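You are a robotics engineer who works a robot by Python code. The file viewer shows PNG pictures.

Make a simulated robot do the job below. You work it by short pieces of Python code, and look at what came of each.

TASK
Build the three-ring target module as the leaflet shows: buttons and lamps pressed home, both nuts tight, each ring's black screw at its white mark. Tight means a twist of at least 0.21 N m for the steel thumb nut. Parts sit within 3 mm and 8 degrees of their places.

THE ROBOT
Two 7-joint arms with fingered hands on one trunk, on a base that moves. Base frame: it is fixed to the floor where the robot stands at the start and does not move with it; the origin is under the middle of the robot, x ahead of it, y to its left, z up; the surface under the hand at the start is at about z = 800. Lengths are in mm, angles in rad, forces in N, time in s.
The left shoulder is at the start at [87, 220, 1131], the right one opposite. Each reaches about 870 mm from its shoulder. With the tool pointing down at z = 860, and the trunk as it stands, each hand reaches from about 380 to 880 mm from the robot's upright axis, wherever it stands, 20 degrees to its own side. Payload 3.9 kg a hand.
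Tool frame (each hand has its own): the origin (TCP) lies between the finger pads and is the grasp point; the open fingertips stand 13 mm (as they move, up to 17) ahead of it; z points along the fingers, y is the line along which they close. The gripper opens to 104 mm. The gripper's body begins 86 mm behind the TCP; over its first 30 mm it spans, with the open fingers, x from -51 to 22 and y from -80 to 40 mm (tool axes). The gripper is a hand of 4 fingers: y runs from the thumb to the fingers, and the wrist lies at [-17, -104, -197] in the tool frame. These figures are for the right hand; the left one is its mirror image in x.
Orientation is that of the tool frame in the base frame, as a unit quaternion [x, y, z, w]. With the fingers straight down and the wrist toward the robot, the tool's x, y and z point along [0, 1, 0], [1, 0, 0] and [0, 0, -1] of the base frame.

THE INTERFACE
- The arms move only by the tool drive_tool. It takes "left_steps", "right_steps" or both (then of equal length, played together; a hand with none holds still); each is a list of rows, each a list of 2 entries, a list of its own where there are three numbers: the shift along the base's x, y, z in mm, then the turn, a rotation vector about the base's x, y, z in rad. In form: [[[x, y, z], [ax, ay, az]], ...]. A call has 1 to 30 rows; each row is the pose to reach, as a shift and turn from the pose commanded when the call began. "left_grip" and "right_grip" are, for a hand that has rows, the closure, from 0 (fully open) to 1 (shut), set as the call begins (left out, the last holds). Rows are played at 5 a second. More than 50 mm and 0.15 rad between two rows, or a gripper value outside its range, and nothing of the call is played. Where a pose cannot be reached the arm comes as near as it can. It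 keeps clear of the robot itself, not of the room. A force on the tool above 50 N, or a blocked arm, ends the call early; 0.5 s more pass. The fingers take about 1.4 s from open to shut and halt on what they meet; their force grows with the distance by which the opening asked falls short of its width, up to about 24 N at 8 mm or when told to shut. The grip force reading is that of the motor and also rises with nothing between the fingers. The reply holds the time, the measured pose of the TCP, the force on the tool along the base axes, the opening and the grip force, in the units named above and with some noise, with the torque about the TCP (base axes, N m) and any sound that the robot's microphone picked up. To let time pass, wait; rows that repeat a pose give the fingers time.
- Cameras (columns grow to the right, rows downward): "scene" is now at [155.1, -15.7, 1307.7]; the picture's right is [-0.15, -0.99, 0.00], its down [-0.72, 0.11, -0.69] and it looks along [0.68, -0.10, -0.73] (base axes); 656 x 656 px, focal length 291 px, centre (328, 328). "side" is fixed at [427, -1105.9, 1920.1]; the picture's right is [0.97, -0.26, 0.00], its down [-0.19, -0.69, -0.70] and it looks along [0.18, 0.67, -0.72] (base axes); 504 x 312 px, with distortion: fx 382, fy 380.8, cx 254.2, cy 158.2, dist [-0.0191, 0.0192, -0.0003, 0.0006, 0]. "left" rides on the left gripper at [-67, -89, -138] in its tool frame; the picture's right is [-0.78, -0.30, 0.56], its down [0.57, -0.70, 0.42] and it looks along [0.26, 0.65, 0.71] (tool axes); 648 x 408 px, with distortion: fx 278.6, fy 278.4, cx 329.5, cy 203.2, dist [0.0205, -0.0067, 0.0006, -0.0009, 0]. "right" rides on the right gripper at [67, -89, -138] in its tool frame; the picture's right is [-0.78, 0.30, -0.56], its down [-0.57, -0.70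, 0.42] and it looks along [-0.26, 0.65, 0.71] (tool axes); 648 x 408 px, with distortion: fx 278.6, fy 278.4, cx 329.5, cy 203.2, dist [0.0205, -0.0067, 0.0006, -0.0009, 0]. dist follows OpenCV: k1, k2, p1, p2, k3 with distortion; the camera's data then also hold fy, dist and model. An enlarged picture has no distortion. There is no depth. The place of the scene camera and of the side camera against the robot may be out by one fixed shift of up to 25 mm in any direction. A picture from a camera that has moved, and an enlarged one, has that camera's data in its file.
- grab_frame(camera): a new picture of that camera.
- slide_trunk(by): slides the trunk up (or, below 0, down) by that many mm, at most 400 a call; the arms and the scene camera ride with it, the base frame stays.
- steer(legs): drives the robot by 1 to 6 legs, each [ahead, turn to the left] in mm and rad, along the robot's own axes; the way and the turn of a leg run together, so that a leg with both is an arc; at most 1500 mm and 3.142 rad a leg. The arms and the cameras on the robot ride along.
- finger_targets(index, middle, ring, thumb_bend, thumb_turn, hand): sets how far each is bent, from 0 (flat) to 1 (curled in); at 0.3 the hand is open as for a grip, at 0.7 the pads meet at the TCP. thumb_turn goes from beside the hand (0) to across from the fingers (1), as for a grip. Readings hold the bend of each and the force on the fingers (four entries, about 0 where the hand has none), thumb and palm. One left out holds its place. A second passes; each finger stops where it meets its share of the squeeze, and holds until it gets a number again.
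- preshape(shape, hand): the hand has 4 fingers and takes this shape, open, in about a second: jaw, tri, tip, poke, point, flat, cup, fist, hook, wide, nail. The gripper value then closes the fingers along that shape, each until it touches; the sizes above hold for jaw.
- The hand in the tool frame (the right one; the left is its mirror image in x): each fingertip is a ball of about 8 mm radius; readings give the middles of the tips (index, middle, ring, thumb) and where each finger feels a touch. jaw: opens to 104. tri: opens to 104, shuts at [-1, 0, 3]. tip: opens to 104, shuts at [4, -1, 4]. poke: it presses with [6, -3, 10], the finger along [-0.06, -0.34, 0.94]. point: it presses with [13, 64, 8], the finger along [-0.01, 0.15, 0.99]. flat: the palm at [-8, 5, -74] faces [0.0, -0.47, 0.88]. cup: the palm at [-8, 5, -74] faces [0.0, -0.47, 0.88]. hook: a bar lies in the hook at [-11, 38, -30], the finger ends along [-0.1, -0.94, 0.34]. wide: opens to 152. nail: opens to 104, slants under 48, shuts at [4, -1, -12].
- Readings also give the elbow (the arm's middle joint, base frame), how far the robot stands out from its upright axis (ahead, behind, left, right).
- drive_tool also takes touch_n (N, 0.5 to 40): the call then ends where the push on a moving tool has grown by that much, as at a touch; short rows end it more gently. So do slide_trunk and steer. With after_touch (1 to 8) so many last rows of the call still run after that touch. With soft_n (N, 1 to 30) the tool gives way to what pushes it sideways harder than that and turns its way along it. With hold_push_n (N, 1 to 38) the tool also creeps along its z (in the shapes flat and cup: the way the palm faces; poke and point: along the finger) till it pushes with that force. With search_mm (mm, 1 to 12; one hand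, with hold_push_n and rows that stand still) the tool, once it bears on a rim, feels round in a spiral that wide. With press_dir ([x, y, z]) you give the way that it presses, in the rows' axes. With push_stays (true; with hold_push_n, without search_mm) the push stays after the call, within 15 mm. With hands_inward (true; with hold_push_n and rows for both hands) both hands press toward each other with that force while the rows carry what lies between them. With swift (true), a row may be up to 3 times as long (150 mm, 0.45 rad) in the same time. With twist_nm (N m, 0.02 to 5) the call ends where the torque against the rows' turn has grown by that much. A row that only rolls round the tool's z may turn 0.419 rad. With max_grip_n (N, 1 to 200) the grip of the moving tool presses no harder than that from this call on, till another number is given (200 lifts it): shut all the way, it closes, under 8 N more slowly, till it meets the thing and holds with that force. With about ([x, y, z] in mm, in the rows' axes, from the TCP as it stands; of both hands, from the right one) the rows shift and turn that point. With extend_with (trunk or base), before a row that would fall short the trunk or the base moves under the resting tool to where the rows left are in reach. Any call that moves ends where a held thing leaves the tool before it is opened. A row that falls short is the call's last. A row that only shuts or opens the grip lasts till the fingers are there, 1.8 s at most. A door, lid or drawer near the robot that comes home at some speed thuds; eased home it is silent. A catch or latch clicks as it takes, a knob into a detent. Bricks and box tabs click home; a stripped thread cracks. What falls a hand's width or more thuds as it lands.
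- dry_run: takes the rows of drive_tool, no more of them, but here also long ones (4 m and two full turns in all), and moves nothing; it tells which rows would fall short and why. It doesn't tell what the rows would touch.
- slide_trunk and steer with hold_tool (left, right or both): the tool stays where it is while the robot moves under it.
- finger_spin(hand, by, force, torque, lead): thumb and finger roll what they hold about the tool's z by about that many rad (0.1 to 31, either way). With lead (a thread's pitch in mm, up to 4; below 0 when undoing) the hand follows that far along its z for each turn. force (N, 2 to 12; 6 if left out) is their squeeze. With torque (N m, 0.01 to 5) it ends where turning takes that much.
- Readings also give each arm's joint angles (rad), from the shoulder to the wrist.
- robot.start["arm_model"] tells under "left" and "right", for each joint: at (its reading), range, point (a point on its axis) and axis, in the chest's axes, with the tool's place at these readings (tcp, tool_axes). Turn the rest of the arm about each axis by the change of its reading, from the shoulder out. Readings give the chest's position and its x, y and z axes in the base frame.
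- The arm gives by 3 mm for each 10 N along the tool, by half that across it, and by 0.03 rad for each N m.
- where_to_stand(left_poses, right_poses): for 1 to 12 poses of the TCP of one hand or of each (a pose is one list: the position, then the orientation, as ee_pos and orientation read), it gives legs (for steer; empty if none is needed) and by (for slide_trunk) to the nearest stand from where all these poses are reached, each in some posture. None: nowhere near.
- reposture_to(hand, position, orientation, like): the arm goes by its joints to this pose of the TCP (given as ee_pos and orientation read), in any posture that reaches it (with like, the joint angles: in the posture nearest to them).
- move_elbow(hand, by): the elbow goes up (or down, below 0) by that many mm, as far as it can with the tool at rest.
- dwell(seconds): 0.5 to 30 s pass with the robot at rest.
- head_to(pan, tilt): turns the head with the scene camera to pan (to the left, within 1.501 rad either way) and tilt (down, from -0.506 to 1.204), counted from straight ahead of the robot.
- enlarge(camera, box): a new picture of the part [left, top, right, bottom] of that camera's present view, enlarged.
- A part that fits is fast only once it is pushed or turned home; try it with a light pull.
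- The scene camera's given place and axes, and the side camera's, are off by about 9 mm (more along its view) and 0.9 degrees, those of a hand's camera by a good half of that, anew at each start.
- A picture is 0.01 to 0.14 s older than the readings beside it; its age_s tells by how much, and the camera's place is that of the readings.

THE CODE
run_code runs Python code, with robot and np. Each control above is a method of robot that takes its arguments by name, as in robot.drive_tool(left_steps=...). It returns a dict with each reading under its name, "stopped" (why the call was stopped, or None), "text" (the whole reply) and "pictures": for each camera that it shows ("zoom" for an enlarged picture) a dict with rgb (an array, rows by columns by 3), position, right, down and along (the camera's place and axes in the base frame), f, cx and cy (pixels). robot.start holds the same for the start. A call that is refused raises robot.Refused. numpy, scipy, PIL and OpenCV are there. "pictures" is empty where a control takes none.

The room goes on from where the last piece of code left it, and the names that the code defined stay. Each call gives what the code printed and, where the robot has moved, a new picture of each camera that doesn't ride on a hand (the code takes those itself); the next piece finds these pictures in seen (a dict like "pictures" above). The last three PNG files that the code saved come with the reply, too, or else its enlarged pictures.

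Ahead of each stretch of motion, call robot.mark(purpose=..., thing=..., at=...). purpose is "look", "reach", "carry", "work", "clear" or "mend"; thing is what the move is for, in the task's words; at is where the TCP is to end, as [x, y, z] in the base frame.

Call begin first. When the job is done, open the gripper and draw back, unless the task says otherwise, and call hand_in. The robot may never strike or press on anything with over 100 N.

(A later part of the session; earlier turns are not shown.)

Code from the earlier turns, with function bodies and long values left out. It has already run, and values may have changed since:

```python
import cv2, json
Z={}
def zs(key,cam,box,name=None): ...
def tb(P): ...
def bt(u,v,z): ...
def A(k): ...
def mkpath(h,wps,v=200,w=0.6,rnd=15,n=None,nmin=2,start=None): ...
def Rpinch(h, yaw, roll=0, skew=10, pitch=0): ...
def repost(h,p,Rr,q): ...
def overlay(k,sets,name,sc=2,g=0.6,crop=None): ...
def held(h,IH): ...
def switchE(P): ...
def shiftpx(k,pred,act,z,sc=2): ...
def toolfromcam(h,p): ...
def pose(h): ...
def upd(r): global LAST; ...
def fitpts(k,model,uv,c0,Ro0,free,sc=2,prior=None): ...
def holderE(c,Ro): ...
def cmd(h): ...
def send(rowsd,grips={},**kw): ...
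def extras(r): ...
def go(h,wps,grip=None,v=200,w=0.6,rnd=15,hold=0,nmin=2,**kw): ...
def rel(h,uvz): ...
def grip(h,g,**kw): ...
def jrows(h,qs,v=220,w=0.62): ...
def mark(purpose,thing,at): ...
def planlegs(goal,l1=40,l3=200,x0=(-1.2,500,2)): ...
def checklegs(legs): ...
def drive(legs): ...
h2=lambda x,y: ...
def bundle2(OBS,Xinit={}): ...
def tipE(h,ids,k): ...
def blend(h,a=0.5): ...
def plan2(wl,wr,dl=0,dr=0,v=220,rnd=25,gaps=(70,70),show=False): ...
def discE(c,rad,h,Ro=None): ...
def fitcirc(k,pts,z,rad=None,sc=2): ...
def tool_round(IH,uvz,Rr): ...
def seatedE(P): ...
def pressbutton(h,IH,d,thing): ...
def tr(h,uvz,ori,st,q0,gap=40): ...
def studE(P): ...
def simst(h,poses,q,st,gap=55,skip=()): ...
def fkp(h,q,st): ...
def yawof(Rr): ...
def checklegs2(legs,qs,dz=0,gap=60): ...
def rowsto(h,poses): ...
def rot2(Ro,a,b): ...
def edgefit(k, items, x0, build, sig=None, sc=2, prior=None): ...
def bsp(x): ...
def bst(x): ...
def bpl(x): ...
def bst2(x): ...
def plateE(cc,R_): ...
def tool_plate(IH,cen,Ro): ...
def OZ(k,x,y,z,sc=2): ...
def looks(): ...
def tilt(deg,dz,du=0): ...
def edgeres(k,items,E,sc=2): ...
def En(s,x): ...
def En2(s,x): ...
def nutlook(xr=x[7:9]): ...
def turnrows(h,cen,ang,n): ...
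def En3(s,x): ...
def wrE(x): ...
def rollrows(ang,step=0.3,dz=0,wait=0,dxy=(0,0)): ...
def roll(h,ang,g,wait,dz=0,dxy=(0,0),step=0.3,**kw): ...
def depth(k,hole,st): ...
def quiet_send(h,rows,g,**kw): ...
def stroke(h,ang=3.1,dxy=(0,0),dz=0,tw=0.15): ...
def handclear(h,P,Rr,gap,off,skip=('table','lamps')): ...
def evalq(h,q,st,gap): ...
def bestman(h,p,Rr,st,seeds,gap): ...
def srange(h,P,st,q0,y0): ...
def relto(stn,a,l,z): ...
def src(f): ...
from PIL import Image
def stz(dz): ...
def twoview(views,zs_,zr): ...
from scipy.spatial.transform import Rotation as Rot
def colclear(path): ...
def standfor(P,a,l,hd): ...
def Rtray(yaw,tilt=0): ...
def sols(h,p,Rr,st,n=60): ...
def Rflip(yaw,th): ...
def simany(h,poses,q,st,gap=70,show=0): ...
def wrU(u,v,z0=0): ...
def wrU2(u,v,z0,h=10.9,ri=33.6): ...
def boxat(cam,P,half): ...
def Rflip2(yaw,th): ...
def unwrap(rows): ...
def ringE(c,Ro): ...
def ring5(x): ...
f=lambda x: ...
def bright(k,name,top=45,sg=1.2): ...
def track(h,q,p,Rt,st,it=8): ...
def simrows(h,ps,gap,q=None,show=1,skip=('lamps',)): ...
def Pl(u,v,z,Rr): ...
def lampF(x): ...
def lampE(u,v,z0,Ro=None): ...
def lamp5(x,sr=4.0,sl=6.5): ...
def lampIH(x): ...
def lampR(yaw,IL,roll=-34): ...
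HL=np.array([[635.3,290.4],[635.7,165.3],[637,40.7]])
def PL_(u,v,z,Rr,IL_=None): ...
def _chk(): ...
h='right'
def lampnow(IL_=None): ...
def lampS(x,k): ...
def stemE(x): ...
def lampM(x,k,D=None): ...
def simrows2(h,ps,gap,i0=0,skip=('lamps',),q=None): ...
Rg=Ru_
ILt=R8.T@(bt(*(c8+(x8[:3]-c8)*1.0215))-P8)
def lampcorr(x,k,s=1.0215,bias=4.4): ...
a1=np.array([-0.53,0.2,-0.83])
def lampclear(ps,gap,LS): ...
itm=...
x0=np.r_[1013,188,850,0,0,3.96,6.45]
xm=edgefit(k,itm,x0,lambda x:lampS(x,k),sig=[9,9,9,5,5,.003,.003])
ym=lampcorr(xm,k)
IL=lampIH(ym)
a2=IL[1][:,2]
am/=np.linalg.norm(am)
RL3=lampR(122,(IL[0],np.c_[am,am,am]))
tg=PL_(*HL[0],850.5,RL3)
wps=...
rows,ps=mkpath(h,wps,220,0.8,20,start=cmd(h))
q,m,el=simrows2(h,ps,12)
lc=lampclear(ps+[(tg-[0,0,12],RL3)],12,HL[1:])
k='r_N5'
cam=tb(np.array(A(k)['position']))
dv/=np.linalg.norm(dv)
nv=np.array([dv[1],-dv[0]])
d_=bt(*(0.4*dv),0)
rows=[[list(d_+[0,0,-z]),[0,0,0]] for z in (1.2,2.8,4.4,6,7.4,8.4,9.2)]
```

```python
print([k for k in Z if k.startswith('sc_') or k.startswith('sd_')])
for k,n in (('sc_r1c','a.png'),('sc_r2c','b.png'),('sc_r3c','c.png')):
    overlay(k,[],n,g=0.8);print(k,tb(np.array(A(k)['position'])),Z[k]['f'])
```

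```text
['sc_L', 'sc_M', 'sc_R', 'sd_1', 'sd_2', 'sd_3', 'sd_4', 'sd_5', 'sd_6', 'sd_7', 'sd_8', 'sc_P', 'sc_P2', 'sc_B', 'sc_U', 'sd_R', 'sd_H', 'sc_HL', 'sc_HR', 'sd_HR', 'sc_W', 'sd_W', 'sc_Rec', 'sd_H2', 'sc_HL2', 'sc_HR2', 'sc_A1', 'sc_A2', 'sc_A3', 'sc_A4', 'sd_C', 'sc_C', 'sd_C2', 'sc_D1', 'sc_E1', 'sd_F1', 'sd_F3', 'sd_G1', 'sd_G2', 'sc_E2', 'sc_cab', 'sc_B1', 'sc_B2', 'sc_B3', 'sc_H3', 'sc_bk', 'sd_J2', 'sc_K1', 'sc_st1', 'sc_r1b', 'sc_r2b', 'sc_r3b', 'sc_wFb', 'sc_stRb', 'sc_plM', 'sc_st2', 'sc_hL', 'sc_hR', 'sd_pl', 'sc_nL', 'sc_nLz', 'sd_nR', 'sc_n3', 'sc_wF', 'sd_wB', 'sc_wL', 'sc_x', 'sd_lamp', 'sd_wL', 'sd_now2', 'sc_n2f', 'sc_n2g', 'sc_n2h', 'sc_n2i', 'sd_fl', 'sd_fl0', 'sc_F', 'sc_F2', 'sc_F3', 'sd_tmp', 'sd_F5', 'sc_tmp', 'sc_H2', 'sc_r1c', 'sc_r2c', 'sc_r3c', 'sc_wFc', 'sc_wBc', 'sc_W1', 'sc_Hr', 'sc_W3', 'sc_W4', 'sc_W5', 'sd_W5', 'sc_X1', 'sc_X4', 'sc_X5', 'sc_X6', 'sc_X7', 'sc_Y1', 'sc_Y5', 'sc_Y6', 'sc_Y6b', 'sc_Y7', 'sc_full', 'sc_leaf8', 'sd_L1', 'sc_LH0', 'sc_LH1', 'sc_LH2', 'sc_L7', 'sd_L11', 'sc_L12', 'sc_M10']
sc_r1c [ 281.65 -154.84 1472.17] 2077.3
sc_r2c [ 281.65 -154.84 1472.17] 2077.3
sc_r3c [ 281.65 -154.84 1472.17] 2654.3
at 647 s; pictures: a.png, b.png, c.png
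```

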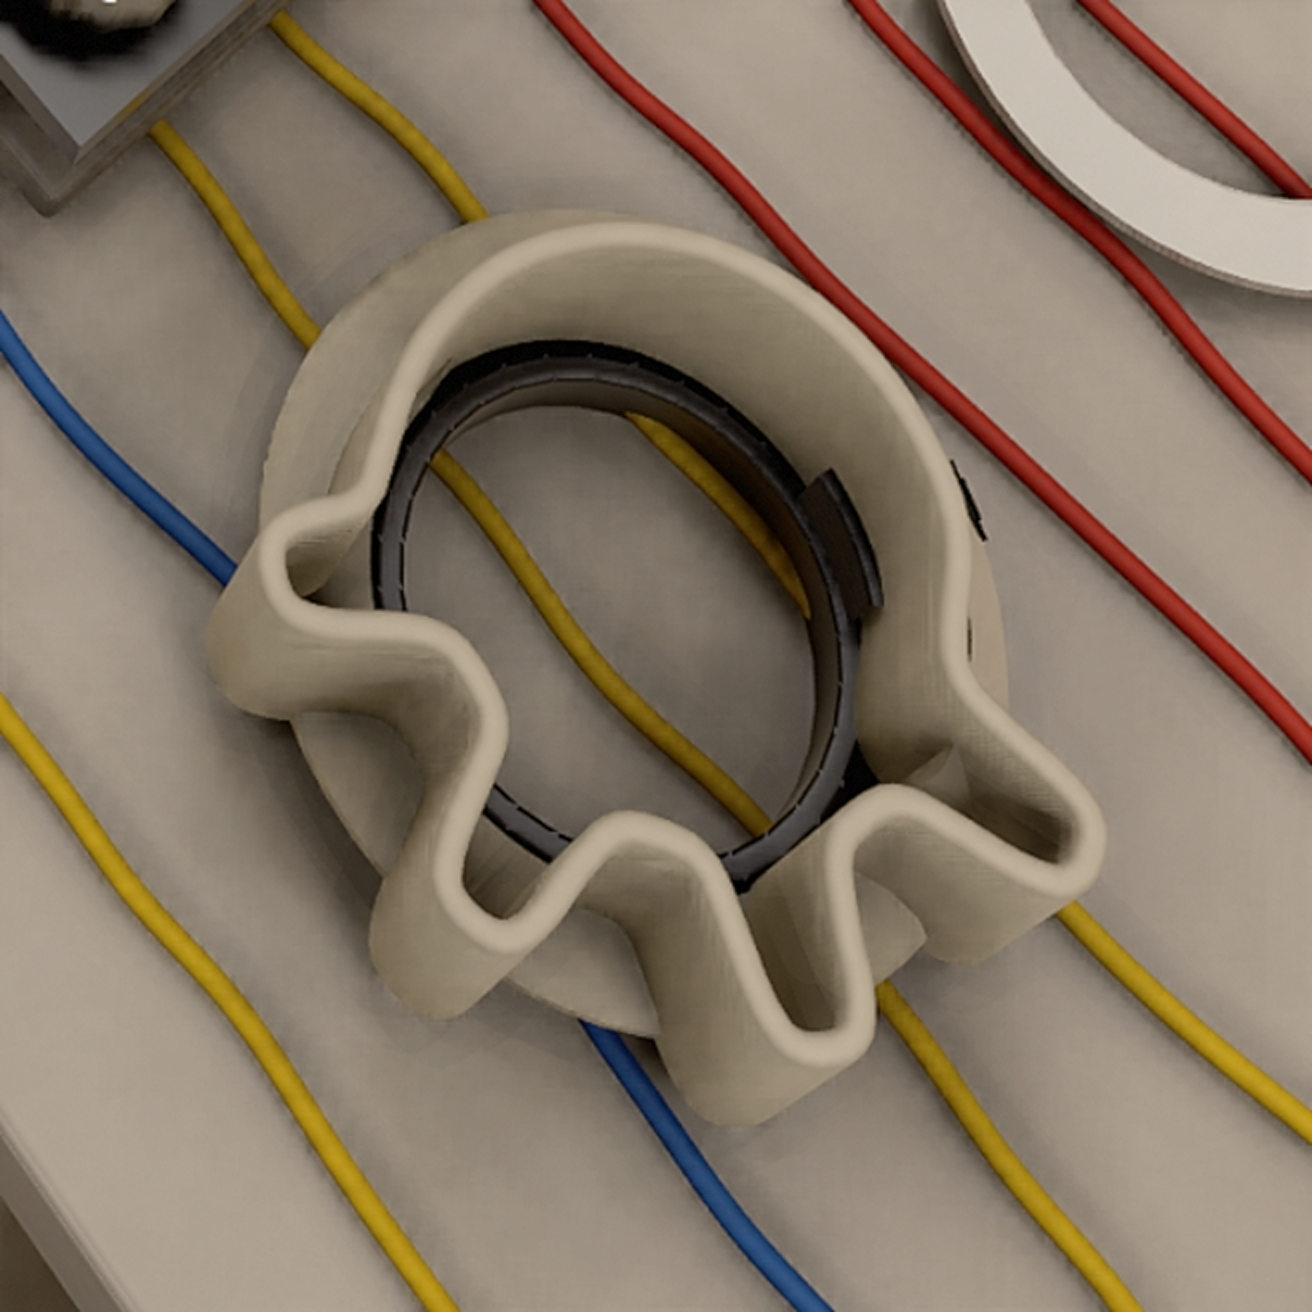

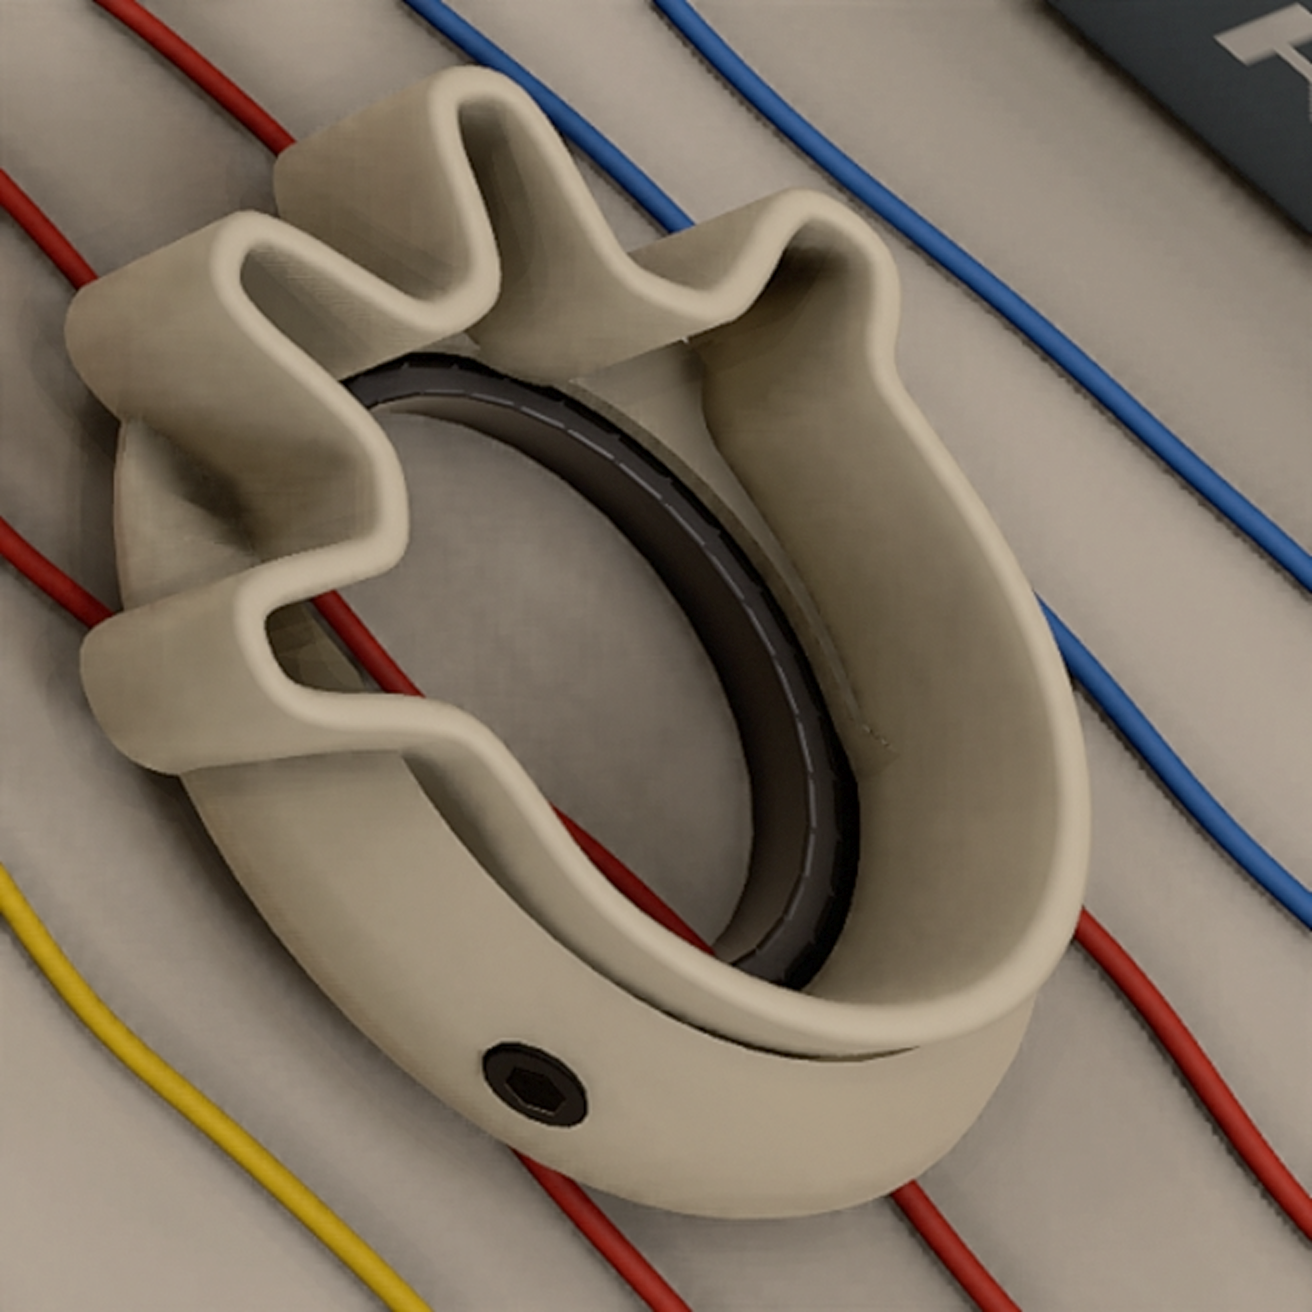

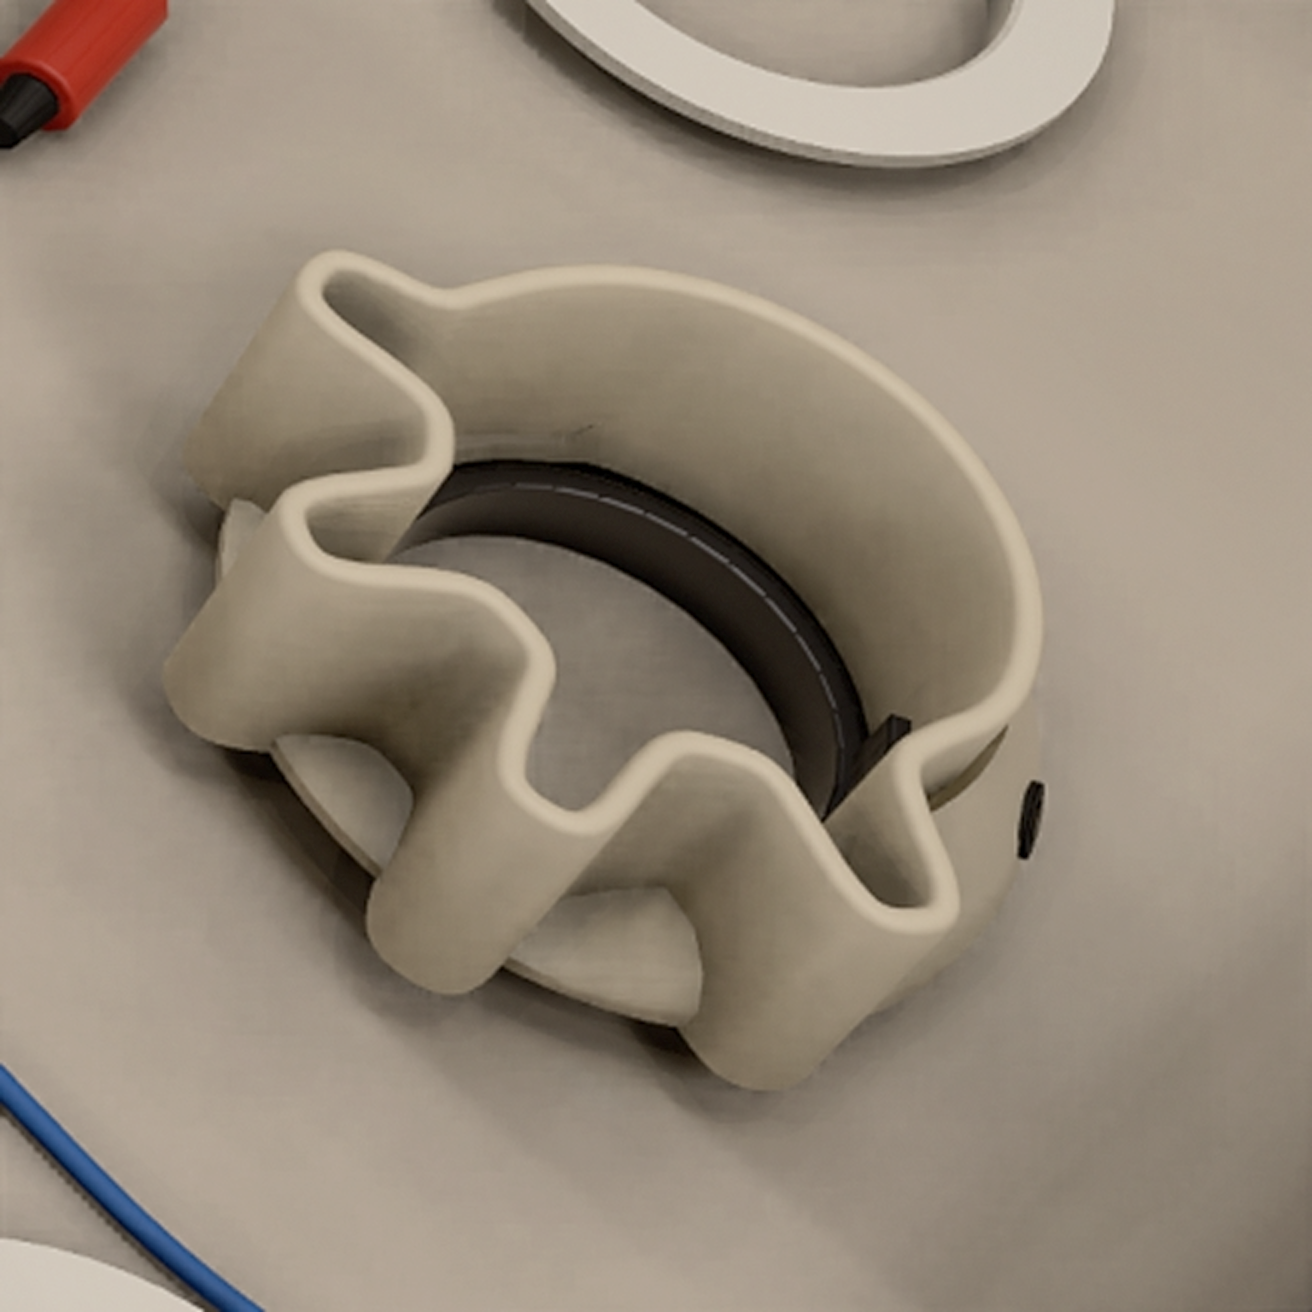

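```python
zs('sc_lf9','scene',[325,340,380,395]);overlay('sc_lf9',[],'a.png',g=0.8)
zs('sc_lfT','scene',[366,375,426,435]);overlay('sc_lfT',[],'b.png',g=0.8)
ims=[overlay(k,[],None,sc=1,g=0.8) for k in('sc_r1b','sc_r2b','sc_r3b')]
Image.fromarray(np.hstack(ims)).save('c.png')
print([k for k in Z if not(k.startswith('sc_') or k.startswith('sd_'))])
for k in('sc_r1b','sc_r2b','sc_r3b'): print(tb(np.array(A(k)['position'])),Z[k]['f'])
```

```text
['l_1', 'r_1', 'l_2', 'r_2', 'r_A1', 'r_A2', 'l_A1', 'l_B1', 'l_B2', 'l_B3', 'l_C1', 'l_C2', 'l_C3', 'l_C4', 'l_C5', 'l_C6', 'l_C7', 'l_D1', 'l_D2', 'l_D3', 'l_D4', 'l_F1', 'l_F2', 'l_F3', 'l_G1', 'r_G1', 'l_G2', 'l_G3', 'l_G4', 'r_B1', 'r_B2', 'l_B4', 'r_H1', 'r_H2', 'r_H3', 'r_H4', 'r_H5', 'r_I1', 'l_I1', 'r_I2', 'l_I2', 'l_J1', 'l_J2', 'l_J3', 'l_K1', 'l_K2', 'r_L1', 'r_L2', 'r_L3', 'r_M1', 'r_M2', 'r_N1', 'r_N2', 'l_st1', 'r_sp2', 'r_st2', 'l_pl', 'r_st2z', 'l_plw', 'r_hR', 'l_th', 'l_n1', 'l_n2', 'l_n3', 'r_n3', 'r_n4', 'r_n5', 'l_w1', 'l_w2', 'l_w3', 'side_now', 'side_now2', 'l_wchk', 'r_n2a', 'r_n2b', 'r_n2c', 'r_n2d', 'r_n2e', 'r_n2f', 'r_n2g', 'r_n2j', 'r_n2k', 'r_n2l', 'r_n2m', 'l_F4', 'r_tmp', 'r_F5', 'l_tmp', 'l_F5', 'r_F6', 'l_F6', 'l_H1', 'l_H2', 'l_H3', 'r_W1', 'r_W2', 'r_W3', 'r_W4', 'r_W5', 'r_X1', 'r_X2', 'r_X3', 'r_X4', 'r_X5', 'r_Y1', 'r_lampA', 'r_Y2', 'r_Y3', 'r_Y4', 'r_Y5', 'r_Y6', 'r_Y7', 'r_L4', 'r_L5', 'r_L5b', 'r_L6', 'r_L7', 'r_L8', 'r_L9', 'r_L10', 'r_L11', 'r_L12', 'r_M3', 'r_M4', 'r_M5', 'r_M6', 'r_M7', 'r_M8', 'r_M9', 'r_N3', 'r_N4', 'r_N5', 'r_N6', 'r_N7']
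[ 459.16  -20.42 1397.97] 1592.6
[ 459.16  -20.42 1397.97] 1706.4
[ 459.16  -20.42 1397.97] 1911.1
at 647 s; pictures: a.png, b.png, c.png
```

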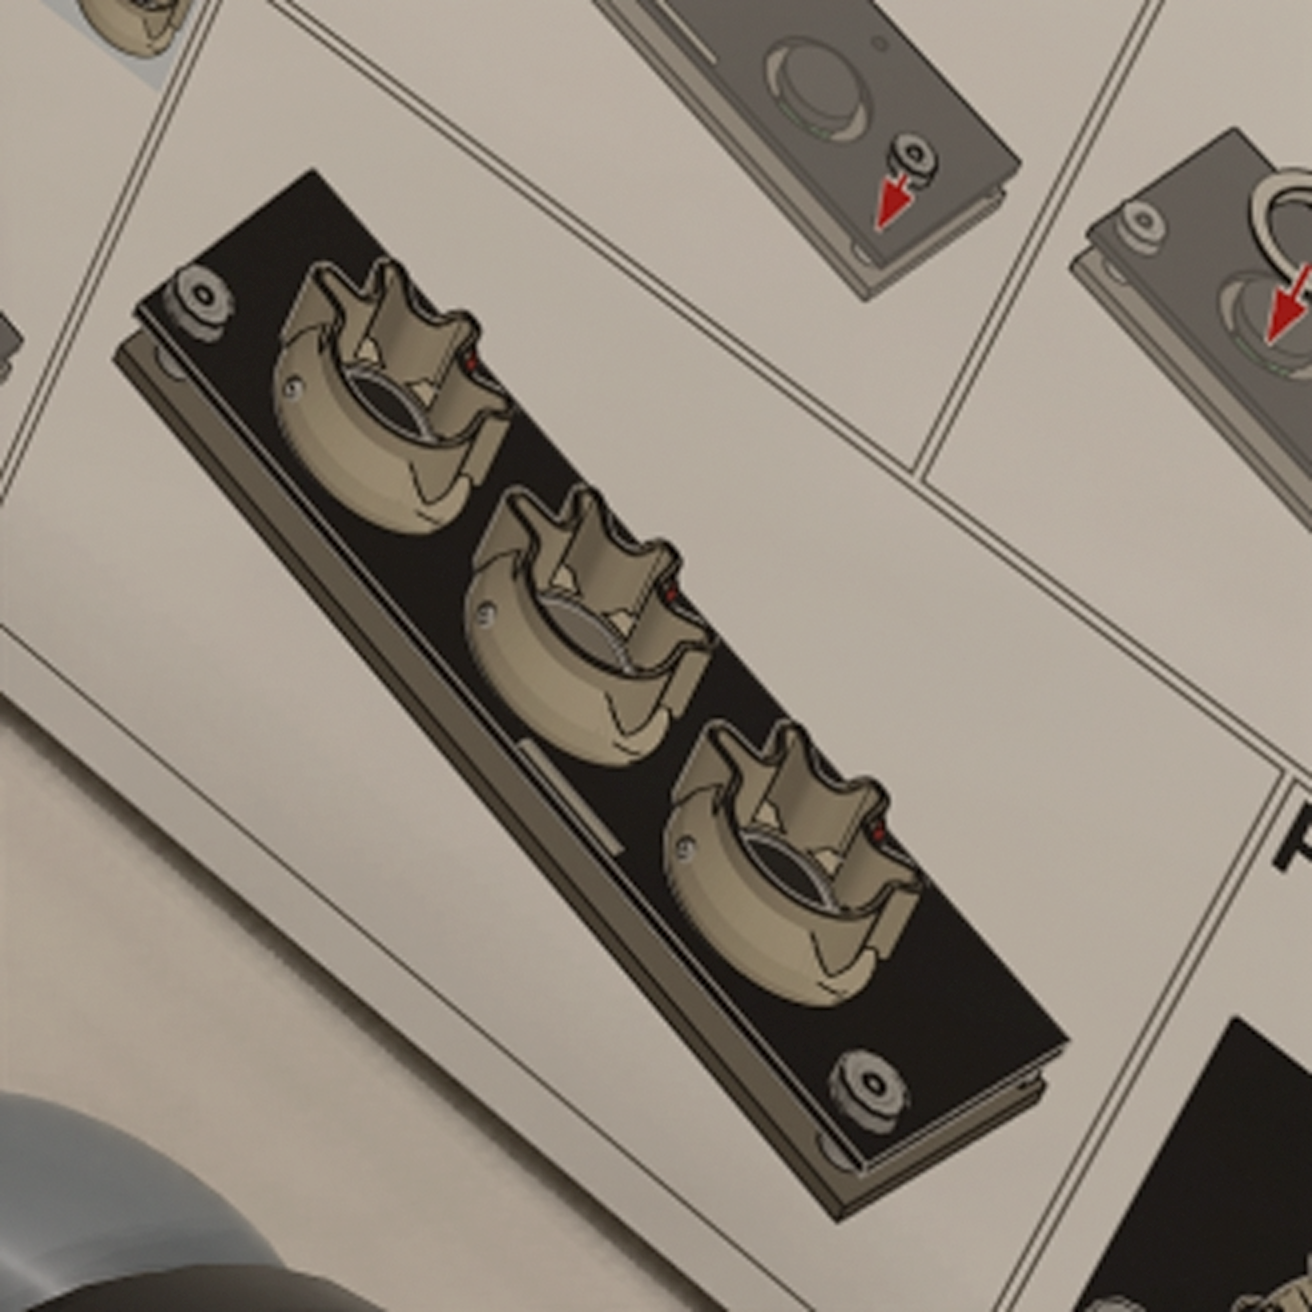

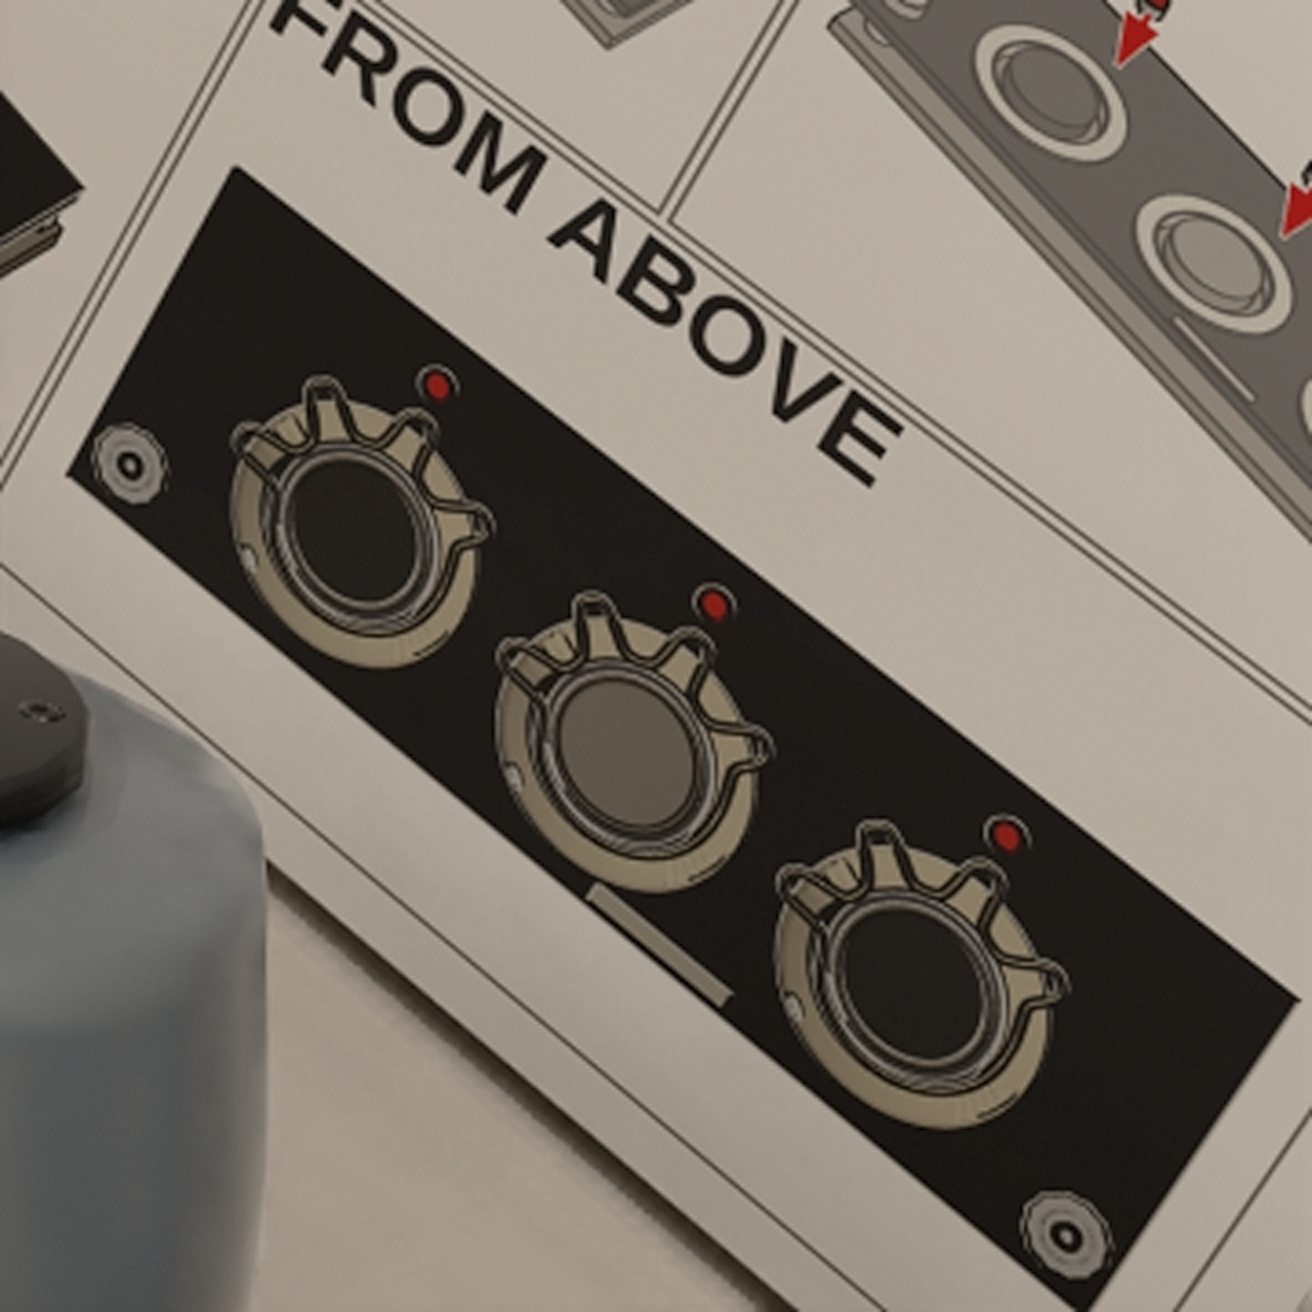

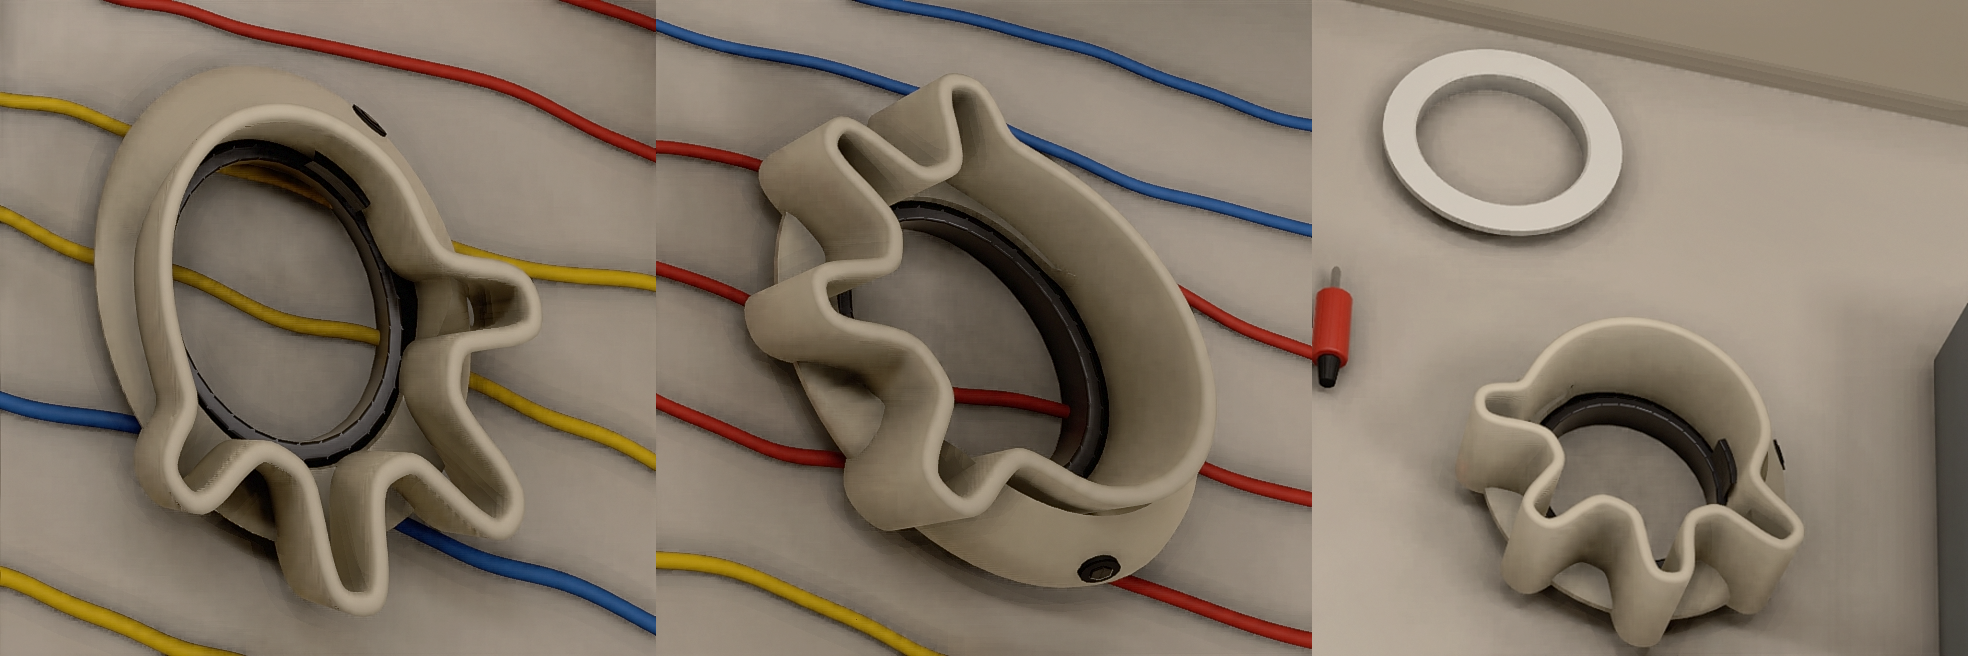

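```python
src_=np.array([(130,464),(1066,1236),(437,385),(714,604),(1007,836),(353,535),(627,752),(917,980)],float)
dst_=np.array([(-40,213.5),(-41,-210.5),(71.9,125),(71.9,0),(71.9,-125),(0,125),(0,0),(0,-125)],float)
Hm,_=cv2.findHomography(src_,dst_,0);print(cv2.perspectiveTransform(src_[None],Hm)[0].round(1))
s_=8;T_=np.array([[0,-s_,80*s_],[-s_,0,90*s_],[0,0,1.]])
im=overlay('sc_lfT',[],None,g=0.6)
ims=[]
for dv_ in (0,-125):
    S_=np.array([[1,0,0],[0,1,-dv_],[0,0,1.]])
    w=cv2.warpPerspective(im,T_@S_@Hm,(160*s_,155*s_),flags=cv2.INTER_CUBIC)
    for r_ in (30,40,50,60): cv2.circle(w,(80*s_,90*s_),r_*s_,(0,200,255),1,cv2.LINE_AA)
    for b in range(0,360,15): cv2.line(w,(int((80-62*np.sin(np.radians(b)))*s_),int((90-62*np.cos(np.radians(b)))*s_)),(int((80-68*np.sin(np.radians(b)))*s_),int((90-68*np.cos(np.radians(b)))*s_)),(255,255,0),2 if b%90==0 else 1)
    ims.append(w)
Image.fromarray(ims[1]).save('a.png')
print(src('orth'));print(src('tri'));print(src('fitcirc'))
overlay('sc_r1b',[],'b.png',g=0.8);overlay('sc_r3b',[],'c.png',g=0.8);
```

```text
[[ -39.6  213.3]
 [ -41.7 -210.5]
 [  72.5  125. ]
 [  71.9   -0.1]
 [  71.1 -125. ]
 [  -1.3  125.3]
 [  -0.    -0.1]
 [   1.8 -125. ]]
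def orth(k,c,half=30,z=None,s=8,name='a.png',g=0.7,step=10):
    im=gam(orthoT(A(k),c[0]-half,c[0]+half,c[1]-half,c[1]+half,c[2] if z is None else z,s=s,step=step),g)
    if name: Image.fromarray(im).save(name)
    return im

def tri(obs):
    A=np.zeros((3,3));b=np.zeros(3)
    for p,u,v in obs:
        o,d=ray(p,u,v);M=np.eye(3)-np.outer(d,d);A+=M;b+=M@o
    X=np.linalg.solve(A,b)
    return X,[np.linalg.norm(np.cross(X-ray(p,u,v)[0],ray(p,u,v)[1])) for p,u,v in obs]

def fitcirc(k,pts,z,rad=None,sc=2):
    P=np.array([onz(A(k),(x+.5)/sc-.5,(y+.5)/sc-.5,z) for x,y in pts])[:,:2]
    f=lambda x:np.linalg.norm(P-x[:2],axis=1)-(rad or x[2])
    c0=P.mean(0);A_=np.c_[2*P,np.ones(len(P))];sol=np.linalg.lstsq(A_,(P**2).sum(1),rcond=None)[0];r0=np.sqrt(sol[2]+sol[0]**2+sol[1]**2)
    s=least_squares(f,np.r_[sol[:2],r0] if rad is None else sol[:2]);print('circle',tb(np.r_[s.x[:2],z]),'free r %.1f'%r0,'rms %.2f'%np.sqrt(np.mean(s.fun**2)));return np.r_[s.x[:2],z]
at 647 s; pictures: a.png, b.png, c.png
```

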